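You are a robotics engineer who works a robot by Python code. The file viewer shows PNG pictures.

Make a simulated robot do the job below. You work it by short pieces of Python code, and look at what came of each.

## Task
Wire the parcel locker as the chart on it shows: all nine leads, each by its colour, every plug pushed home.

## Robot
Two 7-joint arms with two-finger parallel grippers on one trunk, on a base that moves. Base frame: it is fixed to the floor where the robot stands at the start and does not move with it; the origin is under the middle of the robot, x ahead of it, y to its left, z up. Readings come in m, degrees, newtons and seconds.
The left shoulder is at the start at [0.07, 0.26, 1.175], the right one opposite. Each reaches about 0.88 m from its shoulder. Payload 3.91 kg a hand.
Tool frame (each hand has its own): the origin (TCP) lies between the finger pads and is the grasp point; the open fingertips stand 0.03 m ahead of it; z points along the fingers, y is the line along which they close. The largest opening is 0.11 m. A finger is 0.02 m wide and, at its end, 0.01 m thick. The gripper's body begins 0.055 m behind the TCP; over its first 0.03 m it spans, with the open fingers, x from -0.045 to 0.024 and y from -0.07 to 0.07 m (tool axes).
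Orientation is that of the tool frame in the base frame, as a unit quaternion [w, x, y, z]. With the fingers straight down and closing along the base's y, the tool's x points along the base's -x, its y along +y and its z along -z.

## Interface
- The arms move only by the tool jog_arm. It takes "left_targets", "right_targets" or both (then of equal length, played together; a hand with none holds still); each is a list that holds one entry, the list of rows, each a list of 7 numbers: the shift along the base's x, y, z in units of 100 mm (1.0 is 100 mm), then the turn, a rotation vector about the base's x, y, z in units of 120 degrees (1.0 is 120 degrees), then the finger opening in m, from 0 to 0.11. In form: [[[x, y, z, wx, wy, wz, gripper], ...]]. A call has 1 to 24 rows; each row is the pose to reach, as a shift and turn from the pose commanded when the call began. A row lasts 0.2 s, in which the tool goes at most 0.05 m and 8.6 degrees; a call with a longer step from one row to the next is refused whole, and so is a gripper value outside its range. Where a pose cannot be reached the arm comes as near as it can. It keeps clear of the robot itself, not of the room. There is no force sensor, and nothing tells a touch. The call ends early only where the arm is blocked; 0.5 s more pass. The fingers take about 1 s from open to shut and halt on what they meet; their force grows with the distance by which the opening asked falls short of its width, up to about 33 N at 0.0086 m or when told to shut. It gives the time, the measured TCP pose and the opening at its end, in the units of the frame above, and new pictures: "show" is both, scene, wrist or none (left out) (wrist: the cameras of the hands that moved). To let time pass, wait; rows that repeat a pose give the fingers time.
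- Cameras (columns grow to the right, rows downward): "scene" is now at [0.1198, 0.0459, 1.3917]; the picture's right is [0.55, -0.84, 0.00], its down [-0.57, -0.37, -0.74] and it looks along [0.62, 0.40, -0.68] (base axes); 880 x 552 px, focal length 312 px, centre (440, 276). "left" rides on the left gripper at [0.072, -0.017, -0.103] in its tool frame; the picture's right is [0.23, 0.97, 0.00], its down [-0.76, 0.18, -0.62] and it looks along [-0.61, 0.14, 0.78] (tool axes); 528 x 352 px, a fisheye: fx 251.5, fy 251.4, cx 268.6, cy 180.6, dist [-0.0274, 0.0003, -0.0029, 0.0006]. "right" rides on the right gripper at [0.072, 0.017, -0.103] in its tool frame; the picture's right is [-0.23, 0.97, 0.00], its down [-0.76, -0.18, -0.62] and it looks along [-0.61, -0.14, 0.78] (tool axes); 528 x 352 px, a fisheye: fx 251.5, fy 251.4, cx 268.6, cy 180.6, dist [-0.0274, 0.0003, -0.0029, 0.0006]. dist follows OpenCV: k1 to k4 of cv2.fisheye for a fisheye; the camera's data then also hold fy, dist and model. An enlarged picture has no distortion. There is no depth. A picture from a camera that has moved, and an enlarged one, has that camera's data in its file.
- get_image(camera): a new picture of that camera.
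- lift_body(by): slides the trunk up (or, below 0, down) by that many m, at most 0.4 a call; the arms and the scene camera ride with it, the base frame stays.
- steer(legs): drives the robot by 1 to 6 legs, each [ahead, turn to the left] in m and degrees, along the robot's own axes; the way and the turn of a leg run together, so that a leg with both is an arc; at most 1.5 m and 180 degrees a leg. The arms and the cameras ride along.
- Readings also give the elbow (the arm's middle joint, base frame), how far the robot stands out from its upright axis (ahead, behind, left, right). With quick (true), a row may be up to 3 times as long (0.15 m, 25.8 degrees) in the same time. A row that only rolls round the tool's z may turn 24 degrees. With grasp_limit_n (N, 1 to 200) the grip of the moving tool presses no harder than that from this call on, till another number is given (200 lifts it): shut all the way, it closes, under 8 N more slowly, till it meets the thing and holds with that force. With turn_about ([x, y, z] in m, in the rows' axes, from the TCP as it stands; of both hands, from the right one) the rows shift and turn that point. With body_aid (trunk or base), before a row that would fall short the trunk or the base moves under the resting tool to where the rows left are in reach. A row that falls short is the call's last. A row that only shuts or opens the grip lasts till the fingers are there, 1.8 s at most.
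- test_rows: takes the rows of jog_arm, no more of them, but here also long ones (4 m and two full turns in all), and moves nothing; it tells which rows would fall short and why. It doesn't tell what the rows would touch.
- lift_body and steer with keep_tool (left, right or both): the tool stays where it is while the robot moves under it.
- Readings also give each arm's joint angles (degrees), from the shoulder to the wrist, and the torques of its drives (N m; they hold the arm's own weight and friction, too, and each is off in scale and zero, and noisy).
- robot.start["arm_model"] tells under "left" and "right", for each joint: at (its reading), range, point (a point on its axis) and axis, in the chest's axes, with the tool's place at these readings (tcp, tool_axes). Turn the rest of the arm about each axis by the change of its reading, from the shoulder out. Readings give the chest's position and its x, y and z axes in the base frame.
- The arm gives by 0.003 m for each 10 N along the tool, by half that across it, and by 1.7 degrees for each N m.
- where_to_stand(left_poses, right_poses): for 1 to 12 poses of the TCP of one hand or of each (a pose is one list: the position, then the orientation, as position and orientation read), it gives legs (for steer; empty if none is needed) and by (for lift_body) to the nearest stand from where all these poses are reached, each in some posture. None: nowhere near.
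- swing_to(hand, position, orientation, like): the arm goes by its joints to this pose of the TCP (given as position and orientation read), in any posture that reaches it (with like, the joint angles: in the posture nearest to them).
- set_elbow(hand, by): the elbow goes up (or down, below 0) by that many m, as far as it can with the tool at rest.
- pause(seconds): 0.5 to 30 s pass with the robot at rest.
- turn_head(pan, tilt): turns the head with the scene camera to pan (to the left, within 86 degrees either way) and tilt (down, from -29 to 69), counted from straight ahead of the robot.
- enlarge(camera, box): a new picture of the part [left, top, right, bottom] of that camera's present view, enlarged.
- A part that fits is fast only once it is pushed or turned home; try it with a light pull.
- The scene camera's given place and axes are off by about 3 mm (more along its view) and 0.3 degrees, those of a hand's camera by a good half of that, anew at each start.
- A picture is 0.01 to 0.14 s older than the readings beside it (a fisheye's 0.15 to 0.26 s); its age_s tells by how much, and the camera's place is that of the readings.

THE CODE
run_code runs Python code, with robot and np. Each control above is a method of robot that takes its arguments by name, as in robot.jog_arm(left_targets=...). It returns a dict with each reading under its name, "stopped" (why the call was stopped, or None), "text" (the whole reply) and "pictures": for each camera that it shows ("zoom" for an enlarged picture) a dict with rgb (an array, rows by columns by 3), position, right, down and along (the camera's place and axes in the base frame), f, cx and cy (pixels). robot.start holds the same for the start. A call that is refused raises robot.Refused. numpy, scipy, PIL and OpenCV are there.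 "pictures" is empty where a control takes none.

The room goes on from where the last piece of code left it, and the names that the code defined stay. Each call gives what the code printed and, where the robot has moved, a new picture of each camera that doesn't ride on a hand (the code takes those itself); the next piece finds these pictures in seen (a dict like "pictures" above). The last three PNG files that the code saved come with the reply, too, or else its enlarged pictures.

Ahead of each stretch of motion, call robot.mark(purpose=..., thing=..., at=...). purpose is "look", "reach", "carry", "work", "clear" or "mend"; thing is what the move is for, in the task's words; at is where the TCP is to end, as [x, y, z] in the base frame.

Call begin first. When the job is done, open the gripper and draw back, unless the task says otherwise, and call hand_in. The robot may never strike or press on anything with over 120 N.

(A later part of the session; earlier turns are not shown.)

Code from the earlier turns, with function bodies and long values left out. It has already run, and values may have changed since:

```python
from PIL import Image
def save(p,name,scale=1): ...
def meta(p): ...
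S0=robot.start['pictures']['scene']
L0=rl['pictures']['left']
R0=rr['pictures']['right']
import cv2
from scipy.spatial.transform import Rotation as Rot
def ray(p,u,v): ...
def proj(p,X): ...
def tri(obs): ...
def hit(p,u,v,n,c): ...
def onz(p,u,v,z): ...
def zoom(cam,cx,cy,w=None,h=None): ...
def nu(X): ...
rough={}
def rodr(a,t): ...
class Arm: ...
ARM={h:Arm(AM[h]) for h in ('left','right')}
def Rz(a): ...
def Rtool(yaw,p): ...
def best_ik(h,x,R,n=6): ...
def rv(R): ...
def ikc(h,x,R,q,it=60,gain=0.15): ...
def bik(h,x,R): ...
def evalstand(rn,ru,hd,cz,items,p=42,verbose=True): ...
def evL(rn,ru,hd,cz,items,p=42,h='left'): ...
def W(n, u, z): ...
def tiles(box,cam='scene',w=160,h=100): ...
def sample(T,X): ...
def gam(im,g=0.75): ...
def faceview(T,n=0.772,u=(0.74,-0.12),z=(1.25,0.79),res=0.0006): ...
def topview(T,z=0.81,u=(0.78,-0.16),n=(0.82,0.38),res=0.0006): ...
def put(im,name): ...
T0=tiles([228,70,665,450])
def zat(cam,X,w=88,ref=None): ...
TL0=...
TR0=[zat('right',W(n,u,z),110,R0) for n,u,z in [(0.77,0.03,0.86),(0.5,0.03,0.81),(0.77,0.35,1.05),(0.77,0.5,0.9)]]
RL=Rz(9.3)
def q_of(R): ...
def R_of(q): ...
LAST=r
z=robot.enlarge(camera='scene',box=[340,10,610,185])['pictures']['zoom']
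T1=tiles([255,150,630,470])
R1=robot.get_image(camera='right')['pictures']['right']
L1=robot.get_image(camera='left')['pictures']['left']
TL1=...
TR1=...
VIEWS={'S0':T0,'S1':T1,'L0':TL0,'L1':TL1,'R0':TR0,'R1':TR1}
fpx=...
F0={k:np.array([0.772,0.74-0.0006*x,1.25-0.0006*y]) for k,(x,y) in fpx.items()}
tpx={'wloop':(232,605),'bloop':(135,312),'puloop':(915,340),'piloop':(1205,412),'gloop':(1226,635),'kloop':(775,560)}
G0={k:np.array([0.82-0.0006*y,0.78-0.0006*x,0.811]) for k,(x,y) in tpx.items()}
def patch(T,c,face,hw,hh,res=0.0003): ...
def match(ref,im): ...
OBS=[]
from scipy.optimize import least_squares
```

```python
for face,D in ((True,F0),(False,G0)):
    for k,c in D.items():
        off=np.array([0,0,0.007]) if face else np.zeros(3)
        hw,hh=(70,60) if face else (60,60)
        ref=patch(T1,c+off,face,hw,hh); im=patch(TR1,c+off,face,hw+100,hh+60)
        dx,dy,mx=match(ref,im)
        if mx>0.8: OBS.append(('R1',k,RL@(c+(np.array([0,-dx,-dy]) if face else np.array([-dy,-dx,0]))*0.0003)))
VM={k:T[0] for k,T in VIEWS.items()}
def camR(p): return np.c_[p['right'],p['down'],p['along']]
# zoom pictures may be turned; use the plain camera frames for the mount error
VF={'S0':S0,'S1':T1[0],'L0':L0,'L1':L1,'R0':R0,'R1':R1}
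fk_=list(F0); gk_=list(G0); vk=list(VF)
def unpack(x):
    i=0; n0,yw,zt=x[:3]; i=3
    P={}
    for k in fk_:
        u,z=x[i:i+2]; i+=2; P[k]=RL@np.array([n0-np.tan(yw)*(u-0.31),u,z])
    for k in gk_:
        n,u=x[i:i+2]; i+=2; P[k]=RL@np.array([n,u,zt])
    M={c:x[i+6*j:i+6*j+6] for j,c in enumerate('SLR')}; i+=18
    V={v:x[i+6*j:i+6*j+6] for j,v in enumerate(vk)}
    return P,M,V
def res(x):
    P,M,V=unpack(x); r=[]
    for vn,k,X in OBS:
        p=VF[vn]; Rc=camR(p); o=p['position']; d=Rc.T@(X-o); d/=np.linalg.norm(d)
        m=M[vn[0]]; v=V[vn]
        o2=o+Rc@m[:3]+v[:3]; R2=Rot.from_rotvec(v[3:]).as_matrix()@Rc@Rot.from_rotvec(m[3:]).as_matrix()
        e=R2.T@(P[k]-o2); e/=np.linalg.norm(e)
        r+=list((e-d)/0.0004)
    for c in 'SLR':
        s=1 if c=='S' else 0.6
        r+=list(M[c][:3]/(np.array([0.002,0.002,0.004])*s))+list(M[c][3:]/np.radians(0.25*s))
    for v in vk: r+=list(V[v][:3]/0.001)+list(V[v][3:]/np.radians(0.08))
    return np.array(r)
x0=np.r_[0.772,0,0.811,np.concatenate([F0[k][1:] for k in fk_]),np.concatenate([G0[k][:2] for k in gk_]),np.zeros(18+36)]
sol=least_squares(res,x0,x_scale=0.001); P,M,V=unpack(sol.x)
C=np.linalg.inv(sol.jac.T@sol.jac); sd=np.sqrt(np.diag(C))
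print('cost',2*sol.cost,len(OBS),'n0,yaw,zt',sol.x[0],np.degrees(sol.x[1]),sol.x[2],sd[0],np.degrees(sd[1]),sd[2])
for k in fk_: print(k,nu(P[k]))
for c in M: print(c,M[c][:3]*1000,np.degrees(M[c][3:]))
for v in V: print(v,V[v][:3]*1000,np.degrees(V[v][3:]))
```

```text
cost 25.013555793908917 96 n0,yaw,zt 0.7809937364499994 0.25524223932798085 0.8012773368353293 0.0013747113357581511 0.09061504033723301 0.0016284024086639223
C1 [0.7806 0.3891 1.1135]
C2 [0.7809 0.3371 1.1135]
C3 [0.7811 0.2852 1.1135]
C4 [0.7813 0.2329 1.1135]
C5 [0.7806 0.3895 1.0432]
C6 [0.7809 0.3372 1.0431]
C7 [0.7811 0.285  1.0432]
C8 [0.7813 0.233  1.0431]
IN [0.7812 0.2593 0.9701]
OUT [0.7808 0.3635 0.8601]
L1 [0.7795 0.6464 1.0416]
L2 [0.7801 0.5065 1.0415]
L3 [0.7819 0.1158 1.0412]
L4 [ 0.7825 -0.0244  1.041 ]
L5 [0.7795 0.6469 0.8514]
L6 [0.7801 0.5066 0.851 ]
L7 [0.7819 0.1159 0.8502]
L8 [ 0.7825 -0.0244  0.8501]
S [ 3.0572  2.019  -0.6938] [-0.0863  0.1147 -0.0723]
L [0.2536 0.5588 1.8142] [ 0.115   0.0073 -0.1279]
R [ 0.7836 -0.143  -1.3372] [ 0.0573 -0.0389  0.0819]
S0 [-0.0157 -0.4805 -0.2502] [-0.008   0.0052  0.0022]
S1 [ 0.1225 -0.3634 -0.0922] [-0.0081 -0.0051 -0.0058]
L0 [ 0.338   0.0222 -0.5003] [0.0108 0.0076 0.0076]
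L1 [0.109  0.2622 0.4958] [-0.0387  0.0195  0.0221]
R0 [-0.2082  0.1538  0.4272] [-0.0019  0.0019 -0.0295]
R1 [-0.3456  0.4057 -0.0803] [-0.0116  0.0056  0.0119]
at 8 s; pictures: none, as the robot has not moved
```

```python
MOUNT={'scene':M['S'].copy(),'left':M['L'].copy(),'right':M['R'].copy()}
KH=9.555; RK=Rz(KH); OK_=RL@np.array([0.781,0.311,0])
def toB(X): return np.asarray(X,float)@RK.T+OK_
def toK(X): return (np.asarray(X,float)-OK_)@RK
ZT=0.8005
SOCK={'OUT':(0.052,0.060),'IN':(-0.052,0.170)}
for i in range(8):
    SOCK[f'C{i+1}']=(0.078-0.052*(i%4),0.312-0.070*(i//4)); SOCK[f'L{i+1}']=([0.335,0.195,-0.195,-0.335][i%4],0.240-0.190*(i//4))
SOCK={k:np.array([0,y,z+0.8008]) for k,(y,z) in SOCK.items()}
for k in SOCK: print(k,((toK(P[k])-SOCK[k])*1000).round(1),end='; ')
def fix(p,cam,plain=None,dv=None):
    """picture with its camera corrected for the mount, given in the locker frame"""
    Rc=camR(plain if plain is not None else p); m=MOUNT[cam]
    D=Rc@Rot.from_rotvec(m[3:]).as_matrix()@Rc.T; o=p['position']+Rc@m[:3]
    if dv is not None: D=Rot.from_rotvec(dv[3:]).as_matrix()@D; o=o+dv[:3]
    q=dict(p); q['position']=toK(o)
    for a in ('right','down','along'): q[a]=RK.T@D@np.array(p[a])
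    return q
KV={v:[fix(p,{'S':'scene','L':'left','R':'right'}[v[0]],VF[v],V[v]) for p in VIEWS[v]] for v in VIEWS}
def grid(o,a,b,nw,nh):
    A,B=np.meshgrid(np.arange(nw),np.arange(nh)); return np.array(o)+A[...,None]*np.array(a)+B[...,None]*np.array(b)
def ktop(T,z=ZT+0.004,y=(0.46,-0.46),x=(0.04,-0.38),res=0.0006):
    return sample(T,grid([x[0],y[0],z],[0,-res,0],[-res,0,0],int((y[0]-y[1])/res),int((x[0]-x[1])/res)))
def kface(T,x=0,y=(0.42,-0.42),z=(1.2,0.79),res=0.0006):
    return sample(T,grid([x,y[0],z[0]],[0,-res,0],[0,0,-res],int((y[0]-y[1])/res),int((z[0]-z[1])/res)))
def crop(T,X,half,scale):
    """view of the best tile round X as a picture dict"""
    best=None
    for p in (T if isinstance(T,list) else [T]):
        u,v=proj(p,X); H,Wd=p['rgb'].shape[:2]; m=min(u,Wd-u,v,H-v)
        if best is None or m>best[0]: best=(m,p,u,v)
    _,p,u,v=best; hw,hh=half if isinstance(half,tuple) else (half,half)
    l=int(u)-hw; t=int(v)-hh
    im=Image.fromarray(p['rgb'].astype(np.uint8)).crop((l,t,l+2*hw,t+2*hh)).resize((int(2*hw*scale),int(2*hh*scale)),Image.BICUBIC)
    q=dict(p); q['rgb']=np.array(im); q['f']=p['f']*scale; q['cx']=(p['cx']-l)*scale; q['cy']=(p['cy']-t)*scale
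    if 'fy' in p: q['fy']=p['fy']*scale
    return q
def old2K(c): return toK(RL@np.array(c))
cy_=crop(KV['S0'],old2K(rough['yellow1'][0]),(90,70),5); put(gam(cy_['rgb']),'a.png')
ck_=crop(KV['S0'],old2K(rough['black1'][0]),(90,70),5); put(gam(ck_['rgb'],0.6),'b.png')
put(gam(kface(KV['S0'],y=(0.1,-0.1),z=(1.14,0.95),res=0.0002)),'c.png')
```

```text
OUT [-0.   0.5 -0.7]; IN [-0.   0.3 -0.7]; C1 [-0.   0.1  0.7]; L1 [-0.   0.4  0.8]; C2 [-0.   0.1  0.7]; L2 [-0.   0.5  0.7]; C3 [-0.   0.2  0.7]; L3 [-0.  -0.2  0.4]; C4 [-0.  -0.1  0.7]; L4 [-0.  -0.4  0.2]; C5 [-0.   0.5  0.4]; L5 [-0.   0.9  0.6]; C6 [-0.   0.2  0.3]; L6 [-0.   0.6  0.2]; C7 [-0.  -0.   0.4]; L7 [-0.  -0.1 -0.6]; C8 [-0.   0.   0.3]; L8 [-0.  -0.4 -0.7];
at 8 s; pictures: a.png, b.png, c.png
```

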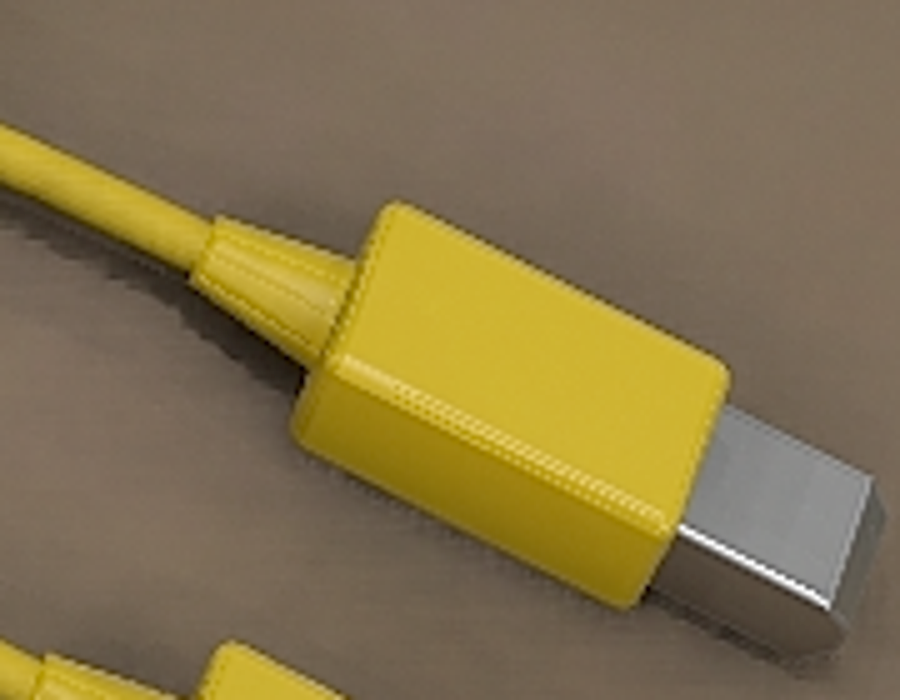

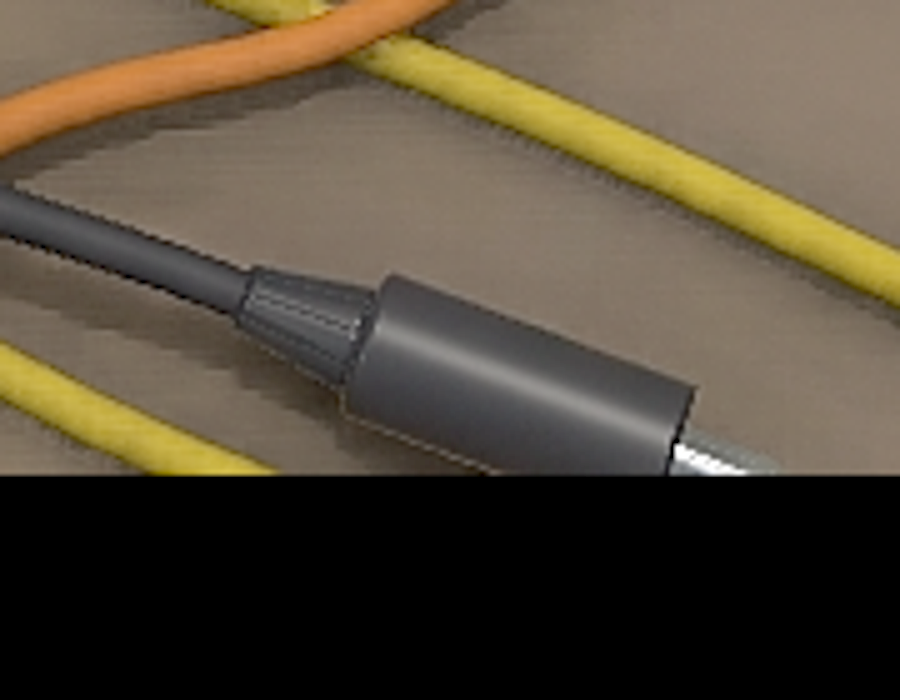

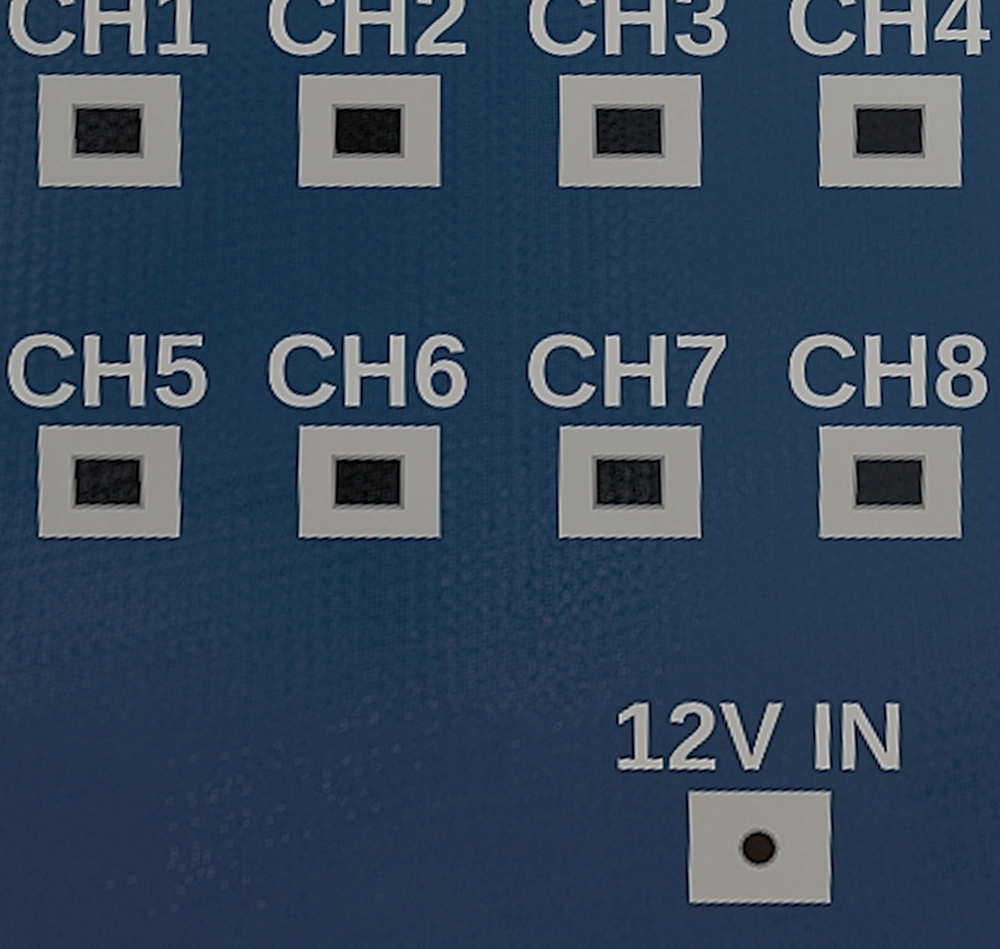

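```python
def f_(x):
    cx,cy,yw,L,Wd,H,l,w,h=x
    R=Rz(yw); c=np.array([cx,cy,ZT+H/2])
    # plug frame: x to the nose, y left (far side here), z up
    pts=[((-L/2,Wd/2,H/2),(393,196)),((L/2,Wd/2,H/2),(735,365)),((L/2,-Wd/2,H/2),(675,535)),((-L/2,-Wd/2,H/2),(330,362)),((-L/2,-Wd/2,-H/2),(287,438)),((L/2,-Wd/2,-H/2),(630,614)),
         ((L/2+l,w/2,h/2),(872,476)),((L/2+l,-w/2,h/2),(831,609)),((L/2+l,-w/2,-h/2),(797,667))]
    return np.concatenate([proj(cy_,c+R@np.array(a))-b for a,b in pts])
c0=old2K(rough['yellow1'][0])
s=least_squares(f_,[c0[0],c0[1],-93,0.026,0.018,0.014,0.012,0.012,0.008],x_scale=[.001,.001,1]+[.001]*6); print(s.x,s.fun.round(1))
im=ktop(KV['S0'],z=ZT+0.0065,y=(-0.14,-0.24),x=(-0.26,-0.34),res=0.0001); put(gam(im,0.6),'a.png')
im=ktop(KV['L0'],z=ZT+0.014,y=(0.16,0.06),x=(-0.12,-0.21),res=0.0001); put(gam(im,0.6),'b.png')
```

```text
[ -0.2769  -0.3683 -98.624    0.0254   0.0153   0.0119   0.0112   0.0121   0.0083] [ 0.6  1.1  0.4  2.4 -2.4 -0.1 -3.4 -2.6  2.2  2.9  0.2  1.5  4.5 -1.4 -2.4 -0.6  0.5 -3. ]
at 8 s; pictures: a.png, b.png
```

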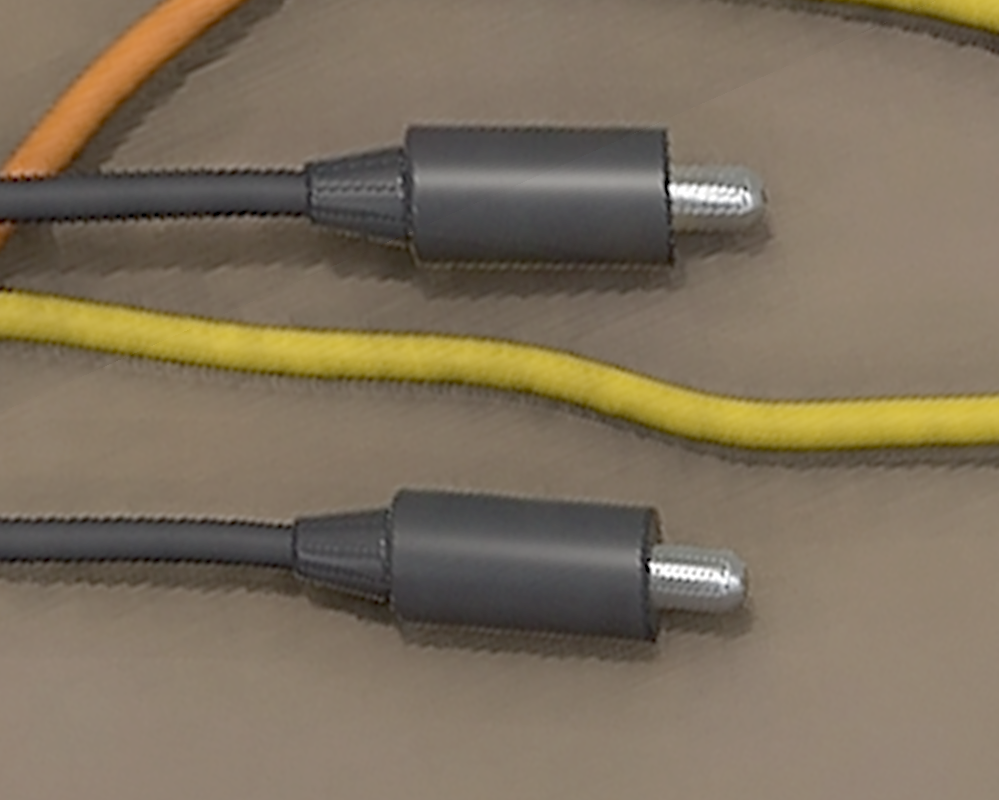

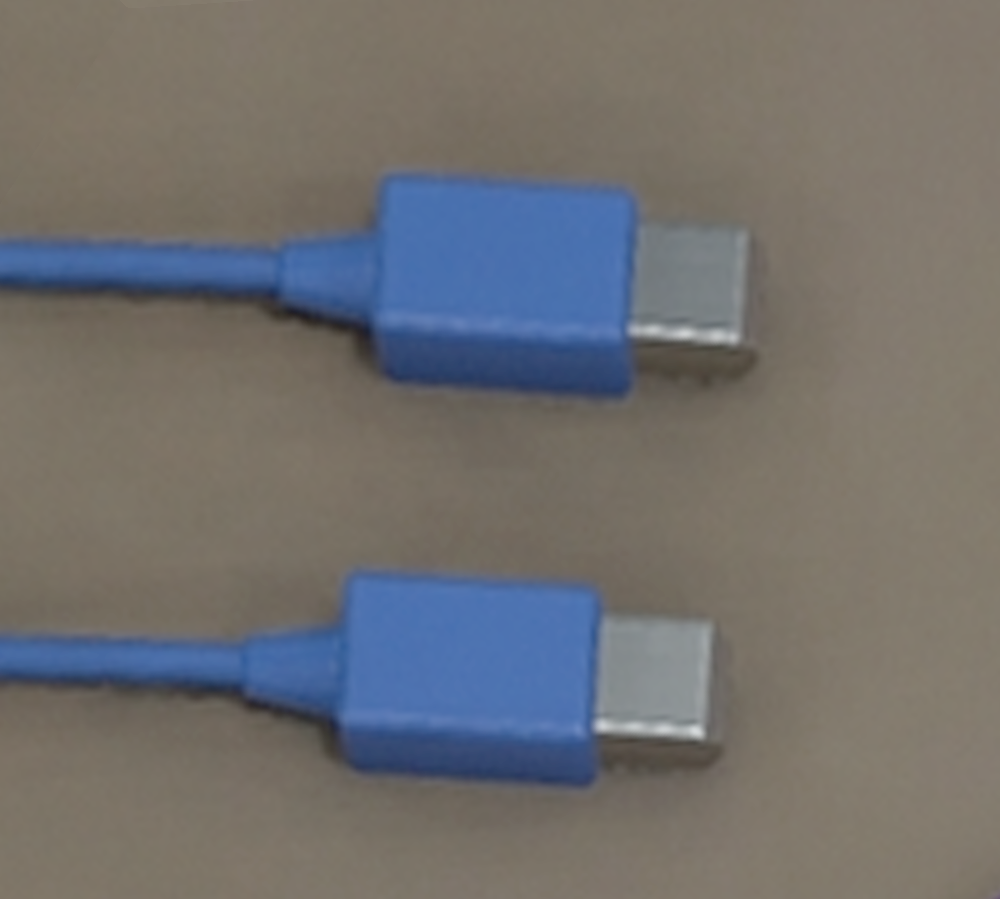

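```python
from scipy.spatial import ConvexHull
from scipy.ndimage import map_coordinates, gaussian_filter
def fib(n):
    i=np.arange(n)+0.5; p=np.arccos(1-2*i/n); t=np.pi*(1+5**.5)*i
    return np.c_[np.cos(t)*np.sin(p),np.sin(t)*np.sin(p),np.cos(p)]
SPH=np.vstack([fib(120),np.eye(3),-np.eye(3)])
def rbox(x0,x1,w,h,r):
    c=np.array([(x0+x1)/2,0,0]); hs=np.array([(x1-x0)/2,w/2,h/2])-r
    return np.vstack([c+hs*s+r*SPH[(SPH*s>=-1e-9).all(1)] for s in np.array(np.meshgrid([-1,1],[-1,1],[-1,1])).reshape(3,-1).T])
def ring(x,r,n=48):
    t=np.arange(n)*2*np.pi/n; return np.c_[np.full(n,x),r*np.cos(t),r*np.sin(t)]
def rect(x,w,h): return np.array([[x,a*w/2,b*h/2] for a in(-1,1) for b in(-1,1)])
DIM=dict(L=0.026,W=0.016,H=0.0125,r=0.0012,nl=0.013,nw=0.012,nh=0.008,D=0.012,pl=0.0095,pd=0.0055)
def parts(kind,d=None):
    """plug frame: origin at the middle of the body's front face, x to the nose, z up"""
    d=d or DIM
    boot=np.vstack([ring(-d['L'],0.0042),ring(-d['L']-0.010,0.0027)])
    if kind=='box':
        return {'body':rbox(-d['L'],0,d['W'],d['H'],d['r']),'nose':np.vstack([rect(0,d['nw'],d['nh']),rect(d['nl']-0.0018,d['nw'],d['nh']),rect(d['nl'],d['nw']-0.003,d['nh']-0.003)]),'boot':boot}
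    return {'body':np.vstack([ring(-d['L'],d['D']/2),ring(0,d['D']/2)]),'nose':np.vstack([ring(0,d['pd']/2),ring(d['pl']-0.002,d['pd']/2),ring(d['pl'],d['pd']/2-0.0012)]),'boot':boot}
def Rypr(y,p,r): # yaw, pitch (nose up +), roll in degrees
    return Rot.from_euler('ZYX',[y,-p,r],degrees=True).as_matrix()
def ypr(R):
    y,p,r=Rot.from_matrix(R).as_euler('ZYX',degrees=True); return np.array([y,-p,r])
def silh(p,PT,c,R,step=3.0,names=('body','nose'),occl=()):
    """samples of the outline: points in the plug frame, image normals"""
    H={}
    for k,v in PT.items():
        uv=proj(p,c+v@R.T); h=ConvexHull(uv); H[k]=(uv,h)
    out=[];nor=[];lab=[]
    for k in names:
        uv,h=H[k]; vs=h.vertices; v=PT[k]; acc=0
        for a,b in zip(vs,np.roll(vs,-1)):
            d=uv[b]-uv[a]; l=np.linalg.norm(d)
            if l<1e-6: continue
            n=np.array([d[1],-d[0]])/l
            while acc<l:
                t=acc/l; q=uv[a]+t*d; acc+=step
                if any((H[j][1].equations@np.r_[q,1]).max()<1.5 for j in H if j!=k): continue
                if any((o.equations@np.r_[q,1]).max()<2 for o in occl): continue
                out.append(v[a]+t*(v[b]-v[a])); nor.append(n); lab.append(k)
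            acc-=l
    return np.array(out),np.array(nor),lab
def prep(p,sig=0.8):
    if '_g' not in p or p['_g'].shape[:2]!=p['rgb'].shape[:2]:
        g=np.sqrt(p['rgb'].astype(np.float32)+4)*16
        p['_g']=np.stack([gaussian_filter(g[...,i],sig) for i in range(3)],-1)
    return p['_g']
def edges(p,uv,n,rng_):
    g=prep(p); s=np.arange(-rng_,rng_+.01,0.5); t=np.c_[-n[:,1],n[:,0]]; prof=0
    for o in (-1.5,0,1.5):
        q=uv[:,None,:]+s[None,:,None]*n[:,None,:]+o*t[:,None,:]-0.5
        prof=prof+np.stack([map_coordinates(g[...,i],[q[...,1],q[...,0]],order=1,mode='nearest') for i in range(3)],-1)/3
    d=np.gradient(prof,axis=1)*2; lum=d.mean(-1,keepdims=True)
    m=np.sqrt(((d-lum)**2).sum(-1)*4+(lum[...,0]**2)*1.5)
    mw=m*np.exp(-0.5*(s/(rng_*0.9))**2)
    i=np.clip(mw.argmax(1),1,len(s)-2); j=np.arange(len(i))
    a,b,c=m[j,i-1],m[j,i],m[j,i+1]; dd=np.clip((a-c)/(2*(a+c-2*b)-1e-9),-1,1)
    H,Wd=g.shape[:2]; ok=(uv[:,0]>3)&(uv[:,1]>3)&(uv[:,0]<Wd-3)&(uv[:,1]<H-3)
    return s[i]+0.5*dd,np.clip(b/8,0,1)*ok
def fitpose(ps,kind,x0,pose,sig,ranges=(0.003,0.002,0.001,0.0006,0.0005),occl=None,names=('body','nose'),dims=None):
    """ps: pictures; pose(x)->(c,R); sig: prior widths of x"""
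    x=np.array(x0,float); x0=x.copy(); sig=np.array(sig,float)
    for rg in ranges:
        PT=parts(kind,dims(x) if dims else None); c,R=pose(x); D=[]
        for p in ps:
            sc=p['f']/np.linalg.norm(c-p['position'])
            pts,n,lab=silh(p,PT,c,R,step=max(2,sc*0.0006),names=names,occl=occl(p) if occl else ())
            uv=proj(p,c+pts@R.T); s,w=edges(p,uv,n,max(2.0,np.round(rg*sc))); D.append((p,pts,n,uv+s[:,None]*n,w,sc))
        def f(x):
            c,R=pose(x)
            r=np.concatenate([((proj(p,c+pts@R.T)-t)*n).sum(1)/max(1.0,sc*0.00015)*w for p,pts,n,t,w,sc in D])
            k=max(1,rg/0.0006); r=np.sign(r)*k*np.sqrt(np.log1p((r/k)**2))
            return np.r_[r*0.6,(x-x0)/sig]
        so=least_squares(f,x,x_scale=np.minimum(sig,np.where(sig<0.1,0.001,1))); x=so.x
    rr=so.fun[:-len(x)]/0.6; ww=np.concatenate([d[4] for d in D])
    return x,float(((np.abs(rr)<0.8)&(ww>0.3)).mean()),np.sqrt(np.diag(np.linalg.inv(so.jac.T@so.jac)))
def overlay(p,kind,c,R,col=(0,255,255),im=None):
    im=gam(p['rgb'],0.7).copy() if im is None else im
    pts,n,lab=silh(p,parts(kind),c,R,step=5,names=('body','nose','boot'))
    for u,v in proj(p,c+pts@R.T): cv2.circle(im,(int((u-.5)*16),int((v-.5)*16)),12,col,-1,cv2.LINE_AA,4)
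    return im
def kind_of(k): return 'round' if k.startswith('black') else 'box'
def zc(kind): return ZT+(DIM['H'] if kind=='box' else DIM['D'])/2
def flat(kind): return lambda x:(np.array([x[0],x[1],zc(kind)]),Rz(x[2]))
def crop(T,X,half,scale):
    best=None
    for p in (T if isinstance(T,list) else [T]):
        if (np.asarray(X)-p['position'])@p['along']<=0: continue
        u,v=proj(p,X); H,Wd=p['rgb'].shape[:2]; m=min(u,Wd-u,v,H-v)
        if best is None or m>best[0]: best=(m,p,u,v)
    _,p,u,v=best; hw,hh=half if isinstance(half,tuple) else (half,half)
    l=int(u)-hw; t=int(v)-hh
    im=Image.fromarray(p['rgb'].astype(np.uint8)).crop((l,t,l+2*hw,t+2*hh)).resize((int(2*hw*scale),int(2*hh*scale)),Image.BICUBIC)
    q={k:v for k,v in p.items() if k!='_g'}; q['rgb']=np.array(im); q['f']=p['f']*scale; q['cx']=(p['cx']-l)*scale; q['cy']=(p['cy']-t)*scale
    if 'fy' in p: q['fy']=p['fy']*scale
    return q
PL={}; ims=[]
for k,(c,yw) in rough.items():
    kd=kind_of(k); X=RL@c; o=S0['position']; X=o+(X-o)*(zc(kd)+0.002-o[2])/(X[2]-o[2])
    c=toK(X)+Rz(yw)@[0.011,0,0]
    p=crop(KV['S0'],c,80,1)
    x,q,sd=fitpose([p],kd,[c[0],c[1],yw],flat(kd),[0.01,0.01,10],ranges=(0.005,0.004,0.003,0.002,0.001,0.001)); PL[k]=x
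    print(k,x,round(q,2))
    ims.append(overlay(crop(KV['S0'],c,62,2),kd,*flat(kd)(x)))
put(np.vstack([np.hstack(ims[i*6:i*6+6]) for i in range(3)]),'a.png')
```

```text
white1 [ -0.0417   0.292  -26.541 ] 0.29
white2 [ -0.0503   0.2573 -18.361 ] 0.5
blue1 [  -0.1468    0.109  -115.7803] 0.26
blue2 [  -0.1868    0.1098 -108.6286] 0.38
purple1 [ -0.2739   0.1835 117.296 ] 0.89
purple2 [ -0.3097   0.1654 118.2225] 0.9
pink1 [-0.0885  0.0046 64.5785] 0.74
pink2 [-0.0531 -0.0137 62.1183] 0.88
red1 [-0.0352 -0.0763  1.6548] 0.44
red2 [-0.0386 -0.1168 -2.535 ] 0.46
orange1 [ -0.0987  -0.2312 -29.7268] 0.39
orange2 [ -0.1222  -0.2685 -38.8574] 0.7
green1 [ -0.0706  -0.3533 -20.3878] 0.56
green2 [ -0.0852  -0.3897 -15.7935] 0.4
yellow1 [ -0.2784  -0.3754 -99.5055] 0.6
yellow2 [ -0.3154  -0.3647 -88.9911] 0.27
black1 [ -0.2765  -0.1975 -78.407 ] 0.49
black2 [ -0.3143  -0.1966 -80.3182] 0.44
at 8 s; pictures: a.png
```

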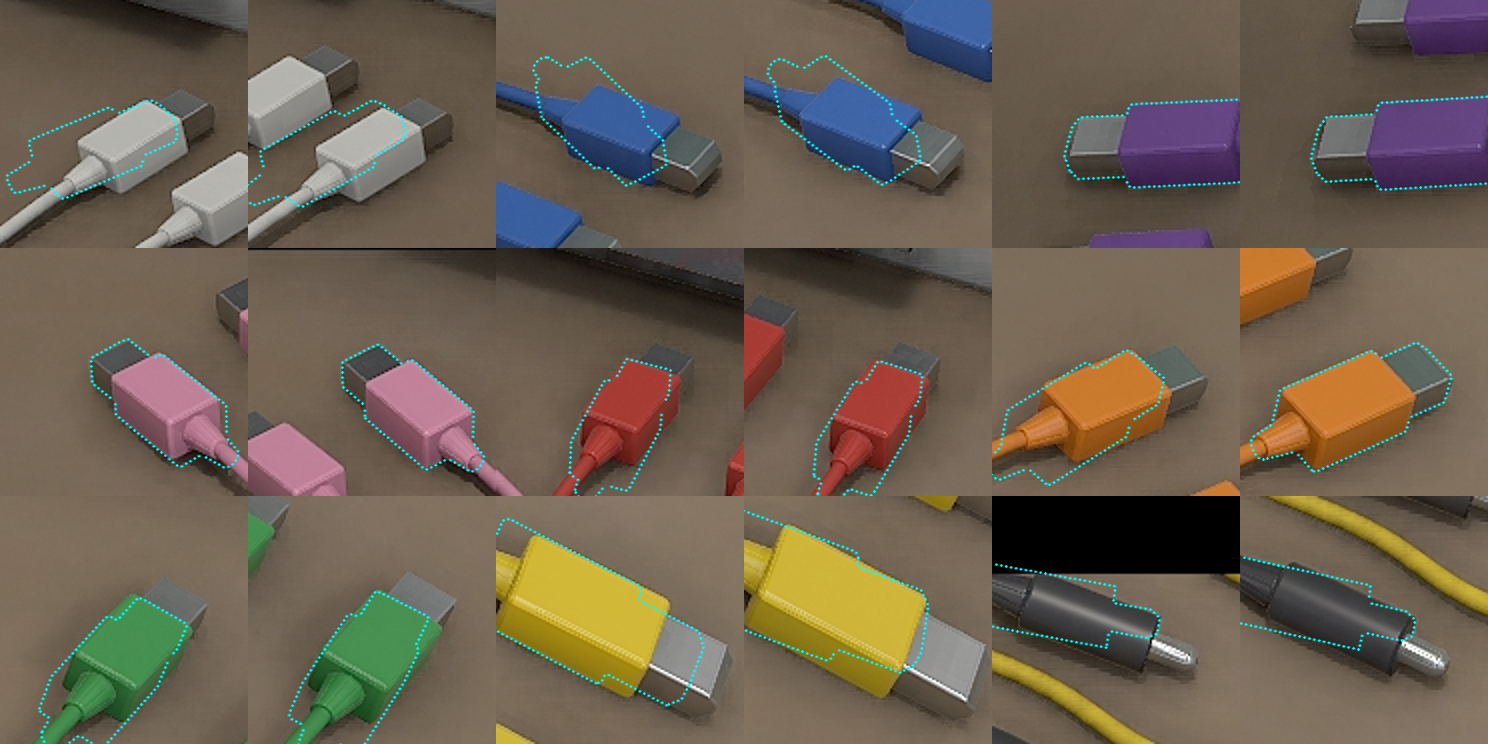

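```python
def coarse(p,kind,c,R,rad=0.014,yaws=range(-15,16,3),axis=np.array([0,0,1.]),occl=(),step=0.0005):
    """search shift in the horizontal plane and yaw"""
    sc=p['f']/np.linalg.norm(c-p['position']); sg=max(1.0,sc*0.0004)
    g=np.sqrt(p['rgb'].astype(np.float32)+4)*16; g=cv2.GaussianBlur(g,(0,0),sg)
    lum=g.mean(-1,keepdims=True); g=np.concatenate([(g-lum)*2,lum*1.2],-1)
    gy,gx=np.gradient(g,axis=(0,1)); gx*=sg; gy*=sg
    A=(gx*gx).sum(-1); B=(gx*gy).sum(-1); C=(gy*gy).sum(-1); H,Wd=A.shape
    a=np.arange(-rad,rad+1e-9,step); DX,DY=np.meshgrid(a,a); S=np.c_[DX.ravel(),DY.ravel(),0*DX.ravel()]
    duv=proj(p,c+S)-proj(p,c); PT=parts(kind); best=(-1,)
    for dy in yaws:
        R2=Rz(dy)@R; c2=c+(R2-R)@np.array([0.01,0,0])
        pts,n,lab=silh(p,PT,c2,R2,step=max(2,sc*0.001),names=('body','nose','boot'),occl=occl)
        uv=proj(p,c2+pts@R2.T); q=(uv[None]+duv[:,None]).astype(int)
        u=np.clip(q[...,0],0,Wd-1); v=np.clip(q[...,1],0,H-1)
        e=np.sqrt(np.maximum(A[v,u]*n[:,0]**2+2*B[v,u]*n[:,0]*n[:,1]+C[v,u]*n[:,1]**2,0))
        t=np.sqrt(np.maximum(A[v,u]+C[v,u]-e**2,0))
        s=np.sqrt(np.clip(e-t,0,20)).mean(1); i=s.argmax()
        if s[i]>best[0]: best=(s[i],c2+S[i],R2)
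    return best[1],best[2]
def fitflat(T,kd,x,rad=0.014,yaws=range(-15,16,3)):
    c,R=flat(kd)(x); mid=c+R@[-0.01,0,0]
    p=crop(T,mid,10,1); sc=p['f']/np.linalg.norm(c-p['position']); p=crop(T,mid,int(sc*(0.032+rad)),1)
    c,R=coarse(p,kd,c,R,rad,yaws)
    x,q,sd=fitpose([p],kd,[c[0],c[1],ypr(R)[0]],flat(kd),[0.01,0.01,10],ranges=(0.001,0.001,0.0006))
    c,R=flat(kd)(x); hw=int(sc*0.03)
    im=overlay(crop(T,c+R@[-0.01,0,0],hw,160/hw),kd,c,R)
    return x,q,cv2.resize(im,(320,320))
ims=[]
for k in PL:
    x0=PL[k].copy(); x0[2]=rough[k][1]
    PL[k],q,im=fitflat(KV['S0'],kind_of(k),x0,rad=0.018); print(k,PL[k],round(q,2)); ims.append(cv2.resize(im,(260,260)))
put(np.vstack([np.hstack(ims[i*6:i*6+6]) for i in range(3)]),'a.png')
```

```text
white1 [ -0.0329   0.2844 -13.4566] 0.91
white2 [ -0.043    0.2455 -15.4891] 0.76
blue1 [ -0.146    0.0961 -94.1392] 0.95
blue2 [ -0.1859   0.0998 -93.8904] 0.96
purple1 [ -0.274    0.1835 117.3232] 0.92
purple2 [ -0.3097   0.1655 118.2147] 0.93
pink1 [-0.0872  0.0069 64.3446] 0.72
pink2 [-0.0531 -0.0137 61.9646] 0.93
red1 [-0.0267 -0.0784 -6.8858] 0.74
red2 [-0.0295 -0.1182 -5.4641] 0.87
orange1 [ -0.0916  -0.2392 -39.892 ] 0.85
orange2 [ -0.1221  -0.2686 -38.9818] 0.8
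green1 [ -0.0617  -0.357  -21.3429] 0.94
green2 [ -0.0764  -0.3941 -21.2991] 0.9
yellow1 [ -0.2792  -0.3808 -99.2566] 0.86
yellow2 [ -0.3188  -0.3758 -99.44  ] 0.85
black1 [ -0.2854  -0.182  -92.5782] 0.47
black2 [ -0.3171  -0.2052 -94.2485] 0.86
at 8 s; pictures: a.png
```

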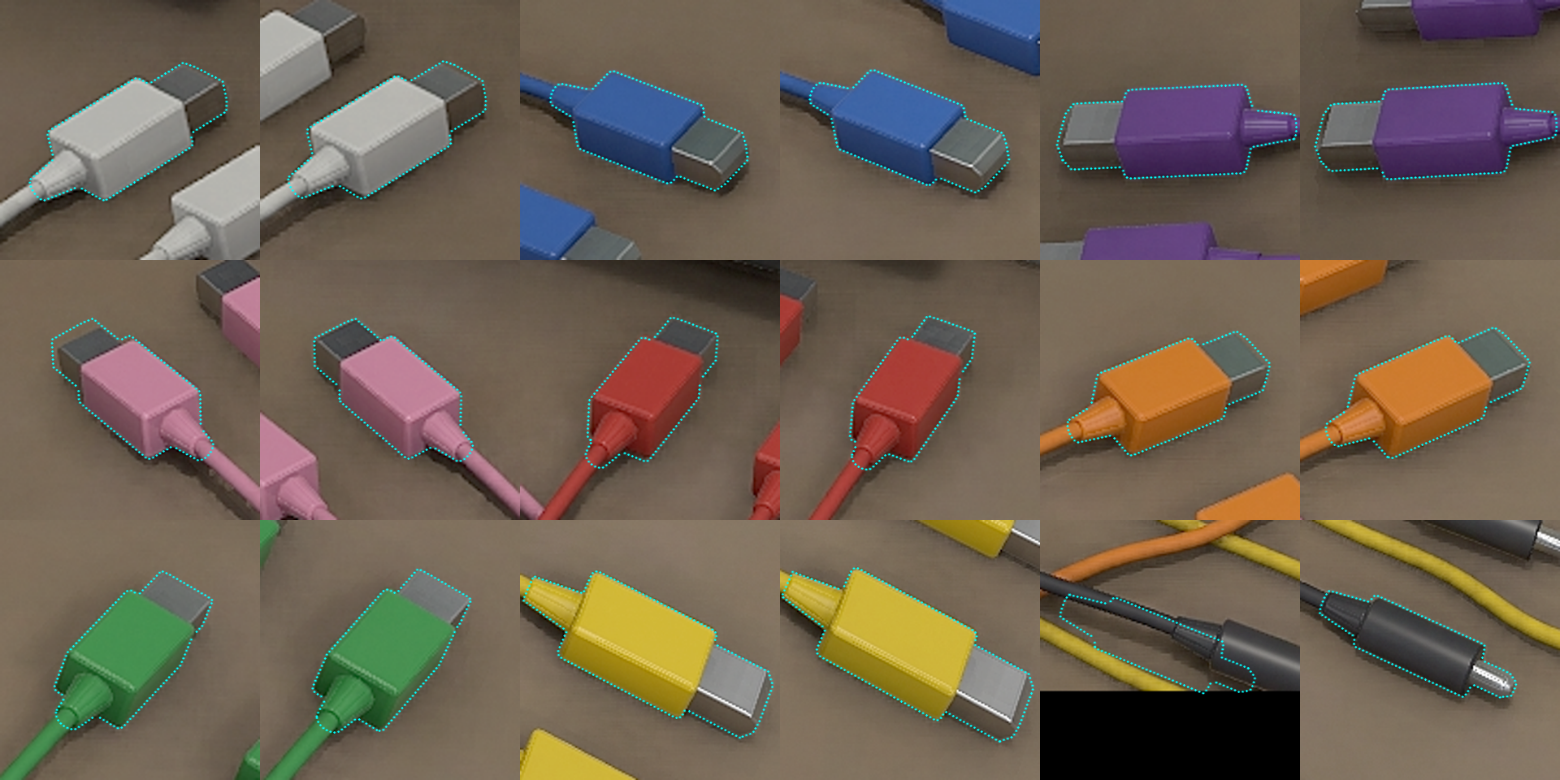

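```python
from scipy.ndimage import gaussian_filter1d
from scipy.spatial.transform import Slerp
DIM['nl']=0.012
PITCH=42
def nominal_inhand(kind,p=PITCH,clear=0.0015,front=0.003):
    s,c=np.sin(np.radians(p)),np.cos(np.radians(p)); h=(DIM['H'] if kind=='box' else DIM['D'])/2
    lv=np.array([0.03*s+0.01*c+front,0,-(0.03*c+0.01*s)-clear+h]); Rt=Rtool(0,p)
    return Rt.T@lv,Rt.T      # plug origin and axes in the tool frame
def hand(c,Rp,ih):
    R=Rp@ih[1].T; return np.asarray(c)-R@ih[0],R
def rdK(r,h='left'): return toK(r[h+'_position']),RK.T@R_of(r[h+'_orientation'])
def chest(r): return np.array(r['chest position']),np.array(r['chest axes']).T
def simpath(poses,h='left',r=None,q=None):
    r=r or LAST; c,Rc=chest(r); q=np.radians(r[h+'_joint angles']) if q is None else q; out=[]
    for x,R in poses:
        q,e,m=ikc(h,Rc.T@(toB(x)-c),Rc.T@RK@R,q,it=10,gain=0.03); out.append((np.degrees(q),e,m))
    return out
def path(start,wps,v=0.035,w=7.0,a=0.012,vend=0.004,blend=0.02):
    """start,wps: (x,R,grip); a smooth way through them, as one pose a row"""
    P=[start]+list(wps); X=[];Q=[];G=[]
    for (x0,R0,g0),(x1,R1,g1) in zip(P,P[1:]):
        d=max(np.linalg.norm(x1-x0),np.degrees(np.linalg.norm(rv(R1@R0.T)))*v/w,abs(g1-g0)*v/0.025,1e-4)
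        n=max(2,int(d/0.0005)); t=np.arange(n)/n
        X.append(x0+t[:,None]*(x1-x0)); G.append(g0+t*(g1-g0))
        Q.append((Slerp([0,1],Rot.from_matrix([R0,R1]))(t)*Rot.from_matrix(start[1]).inv()).as_rotvec())
    Y=np.c_[np.vstack(X),np.vstack(Q),np.concatenate(G)]
    Y=np.vstack([Y,np.r_[P[-1][0],rv(P[-1][1]@start[1].T),P[-1][2]]])
    if len(wps)>1 and blend>0:
        k=min(len(Y)-1,int(blend/0.0005*2)); Z=np.vstack([2*Y[0]-Y[k:0:-1],Y,2*Y[-1]-Y[-2:-k-2:-1]])
        Y=gaussian_filter1d(Z,blend/0.0005/2,axis=0,truncate=3.9)[k:-k]
    S=(len(Y)-1)*0.0005
    # steps: speed up, cruise, slow down
    for n in range(1,200):
        i=np.arange(n); st=np.minimum(np.minimum(v,a*(i+0.7)),vend+a*0.7*(n-1-i))
        if st.sum()>=S: break
    s=np.cumsum(st)/st.sum()*(len(Y)-1)
    Yr=np.stack([np.interp(s,np.arange(len(Y)),Y[:,j]) for j in range(7)],1)
    out=[(y[:3],Rot.from_rotvec(y[3:6]).as_matrix()@start[1],float(np.clip(y[6],0,0.11))) for y in Yr]
    out[-1]=P[-1]; return out
CMD={}
def rows_of(ps,h='left'):
    x0,R0,_=CMD[h]
    return [[*(RK@(x-x0)/0.1).tolist(),*(RK@np.degrees(rv(R@R0.T))/120).tolist(),float(g)] for x,R,g in ps]
def run(ps,h='left',**kw):
    global LAST
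    for i in range(0,len(ps),24):
        ch=ps[i:i+24]; r=robot.jog_arm(**{h+'_targets':[rows_of(ch,h)]},**kw); LAST=r; CMD[h]=ch[-1]
        x,R=rdK(r,h)
        print(f"t={r['time_s']} rows={len(ch)} off={((x-ch[-1][0])*1000).round(1)} rot={np.degrees(rv(R@ch[-1][1].T)).round(2)} w={r[h+'_gripper_width']} q={r[h+'_joint angles']} cz={r['chest position'][2]}")
        if r['stopped']: print('STOPPED',r['stopped']); print(r['text']); break
    return r
def check(ps,h='left'):
    o=simpath([(x,R) for x,R,g in ps],h); print('rows',len(ps),'max err',round(max(e for _,e,_ in o),4),'min margin',round(min(m for *_,m in o)),'end q',o[-1][0].round())
    if len(ps)<=24: print(robot.test_rows(**{h+'_targets':[rows_of(ps,h)]})['text'][:600])
def mark(purpose,thing,x): robot.mark(purpose=purpose,thing=thing,at=[float(a) for a in toB(x)])
ih=nominal_inhand('box'); xg,Rg=hand(*flat('box')(PL['orange2']),ih); print(xg,ih[0])
xh=xg+[0,0,0.085]-Rg[:,2]*0.02
c,Rc=chest(LAST)
q1,e,m=ikc('left',toB(xh)-c,RK@Rg,np.radians([42,30,-62,70,-27,-21,58])); print(np.degrees(q1),e,m)
q0=np.radians(LAST['left_joint angles'])
for t in np.linspace(0,1,11):
    x,R,Pj,A=ARM['left'].fk(q0+t*(q1-q0),True); print(round(t,1),toK(x+c).round(3),'elbow',toK(Pj[3]+c).round(3),'z',(RK.T@R[:,2]).round(2))
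```

```text
[-0.1458 -0.2494  0.831 ] [-0.0065  0.      0.0384]
[ 50.6931  37.4674 -69.7217  96.8065 -37.1087 -37.6357  83.8845] 6.746325989747549e-07 46.89126431735564
0.0 [-0.353  0.073  1.412] elbow [-0.606  0.132  1.65 ] z [ 0. -0. -1.]
0.1 [-0.334  0.136  1.374] elbow [-0.619  0.195  1.605] z [ 0.12 -0.09 -0.99]
0.2 [-0.315  0.183  1.318] elbow [-0.625  0.246  1.547] z [ 0.23 -0.17 -0.96]
0.3 [-0.293  0.208  1.25 ] elbow [-0.621  0.283  1.481] z [ 0.31 -0.23 -0.92]
0.4 [-0.267  0.207  1.175] elbow [-0.607  0.303  1.41 ] z [ 0.37 -0.28 -0.89]
0.5 [-0.238  0.179  1.102] elbow [-0.582  0.306  1.341] z [ 0.42 -0.32 -0.85]
0.6 [-0.209  0.125  1.036] elbow [-0.549  0.293  1.277] z [ 0.44 -0.35 -0.82]
0.7 [-0.183  0.05   0.984] elbow [-0.509  0.264  1.222] z [ 0.46 -0.38 -0.8 ]
0.8 [-0.163 -0.04   0.949] elbow [-0.467  0.22   1.18 ] z [ 0.48 -0.4  -0.78]
0.9 [-0.154 -0.14   0.932] elbow [-0.424  0.164  1.151] z [ 0.49 -0.41 -0.77]
1.0 [-0.156 -0.241  0.931] elbow [-0.386  0.1    1.138] z [ 0.52 -0.42 -0.74]
at 8 s; pictures: none, as the robot has not moved
```

```python
mark('reach','orange lead',xg)
r=robot.swing_to(hand='left',position=toB(xh).tolist(),orientation=q_of(RK@Rg),like=np.degrees(q1).round(1).tolist()); LAST=r
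print(r['text']); CMD['left']=(xh,Rg,0.11)
x,R=rdK(r); print((x-xh)*1000,np.degrees(rv(R@Rg.T)))
def plain(cam):
    p=robot.get_image(camera=cam)['pictures'][cam]; q=fix(p,cam); q['raw']=p; return q
def zk(cam,X,w=88,pl=None):
    pl=pl or plain(cam); u,v=proj(pl,X); Wd,H=(880,552) if cam=='scene' else (528,352)
    h=w*552/880 if cam=='scene' else w
    l=float(min(max(u-w/2,0),Wd-w)); t=float(min(max(v-h/2,0),H-h))
    return fix(robot.enlarge(camera=cam,box=[l,t,l+w,t+h])['pictures']['zoom'],cam,pl['raw'])
def up(im): return np.ascontiguousarray(im[::-1,::-1])
pl=plain('left'); put(cv2.resize(up(gam(pl['rgb'])),None,fx=2,fy=2,interpolation=cv2.INTER_CUBIC),'a.png')
zA=zk('left',flat('box')(PL['orange2'])[0],88,pl)
put(up(overlay(zA,'box',*flat('box')(PL['orange2']))),'b.png'); print(meta({k:v for k,v in zA.items() if k!='_g'}))
```

```text
time_s: 11.7
left_position: [0.6062, 0.1688, 0.9308]
left_orientation: [0.346, 0.238, 0.903, -0.094]
left_gripper_width: 0.1102
left_joint angles: [48.5, 36.9, -65.7, 96.7, -39.0, -38.2, 82.3]
left_joint torques: [21.73, 3.49, 5.65, 6.03, 0.98, -0.04, -0.06]
left_elbow: [0.3206, 0.4678, 1.1266]
right_position: [0.5371, -0.1866, 1.13]
right_orientation: [0.361, -0.553, 0.693, 0.289]
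right_gripper_width: 0.1101
right_joint angles: [78.6, 55.5, -81.6, 108.8, -40.2, 15.8, 70.2]
right_joint torques: [18.47, 2.19, 9.57, 0.97, 1.22, 0.38, -0.04]
right_elbow: [0.3057, -0.5567, 1.2855]
trunk travel left (down, up): [-0.84, 0.1]
robot x, y, heading: [-0.0007, -0.002, 0.2]
stands out: [0.662, 0.284, 0.544, 0.628]
chest position: [0.0003, -0.0006, 1.329]
chest axes: [[1.0, 0.0, -0.0003], [0.0, 1.0, 0.0003], [0.0003, -0.0003, 1.0]]
head pan, tilt: [33.2, 42.5]
[-0.3949 -0.6574 -0.0485] [-0.2298  0.1774 -0.2155]
{'position': array([-0.2605, -0.1777,  0.9582]), 'right': array([ 0.4812,  0.8619, -0.1584]), 'down': array([0.2333, 0.048 , 0.9712]), 'along': array([ 0.8447, -0.5044, -0.1782]), 'f': 995.8, 'cx': 189.4, 'cy': 914.3, 'age_s': 0.224}
at 12 s; pictures: scene, a.png, b.png
```

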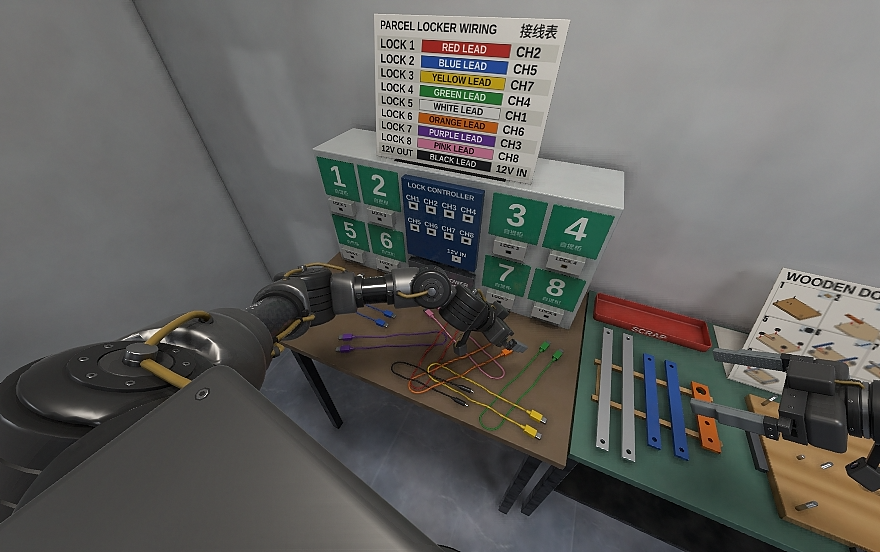

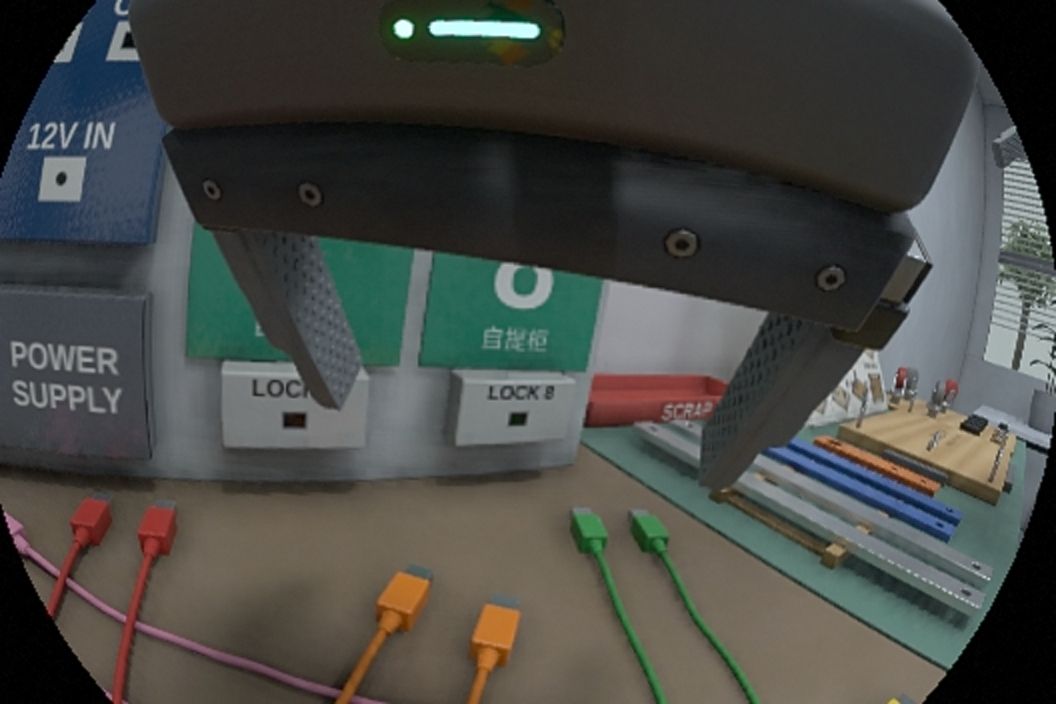

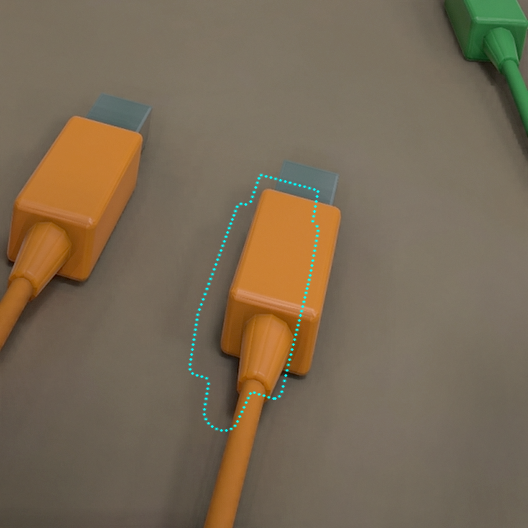

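```python
print('cam from cmd',xh+Rg@[0.072,-0.017,-0.103],'reading',toK(pl['raw']['position']))
ps=plain('scene'); pr=plain('right')
ims=[]
for nm,z in (('scene',zk('scene',flat('box')(PL['orange2'])[0],140,ps)),('right',zk('right',flat('box')(PL['orange2'])[0],88,pr)),('left',zA)):
    for k in ('orange2',):
        x,q,im=fitflat([z],'box',PL[k],rad=0.01,yaws=range(-6,7,2)); print(nm,k,x,q); ims.append(im)
zS=[zk('left',SOCK[k],88,pl) for k in ('L7','L8','IN')]
row=[]
for k,z in zip(('L7','L8','IN'),zS):
    c=SOCK[k]; im=gam(kface([z],y=(c[1]+0.032,c[1]-0.032),z=(c[2]+0.032,c[2]-0.032),res=0.0002)); im=cv2.resize(im,(320,320))
    cv2.drawMarker(im,(160,160),(0,255,255),cv2.MARKER_CROSS,100,1); row.append(im)
put(np.vstack([np.hstack(ims),np.hstack(row)]),'a.png')
```

```text
cam from cmd [-0.262  -0.1772  0.9592] reading [-0.2623 -0.177   0.958 ]
scene orange2 [ -0.121   -0.2678 -37.1321] 0.6476190476190476
right orange2 [ -0.1215  -0.2725 -39.7163] 0.8828828828828829
left orange2 [ -0.1199  -0.2749 -38.0747] 0.6224489795918368
at 12 s; pictures: a.png
```

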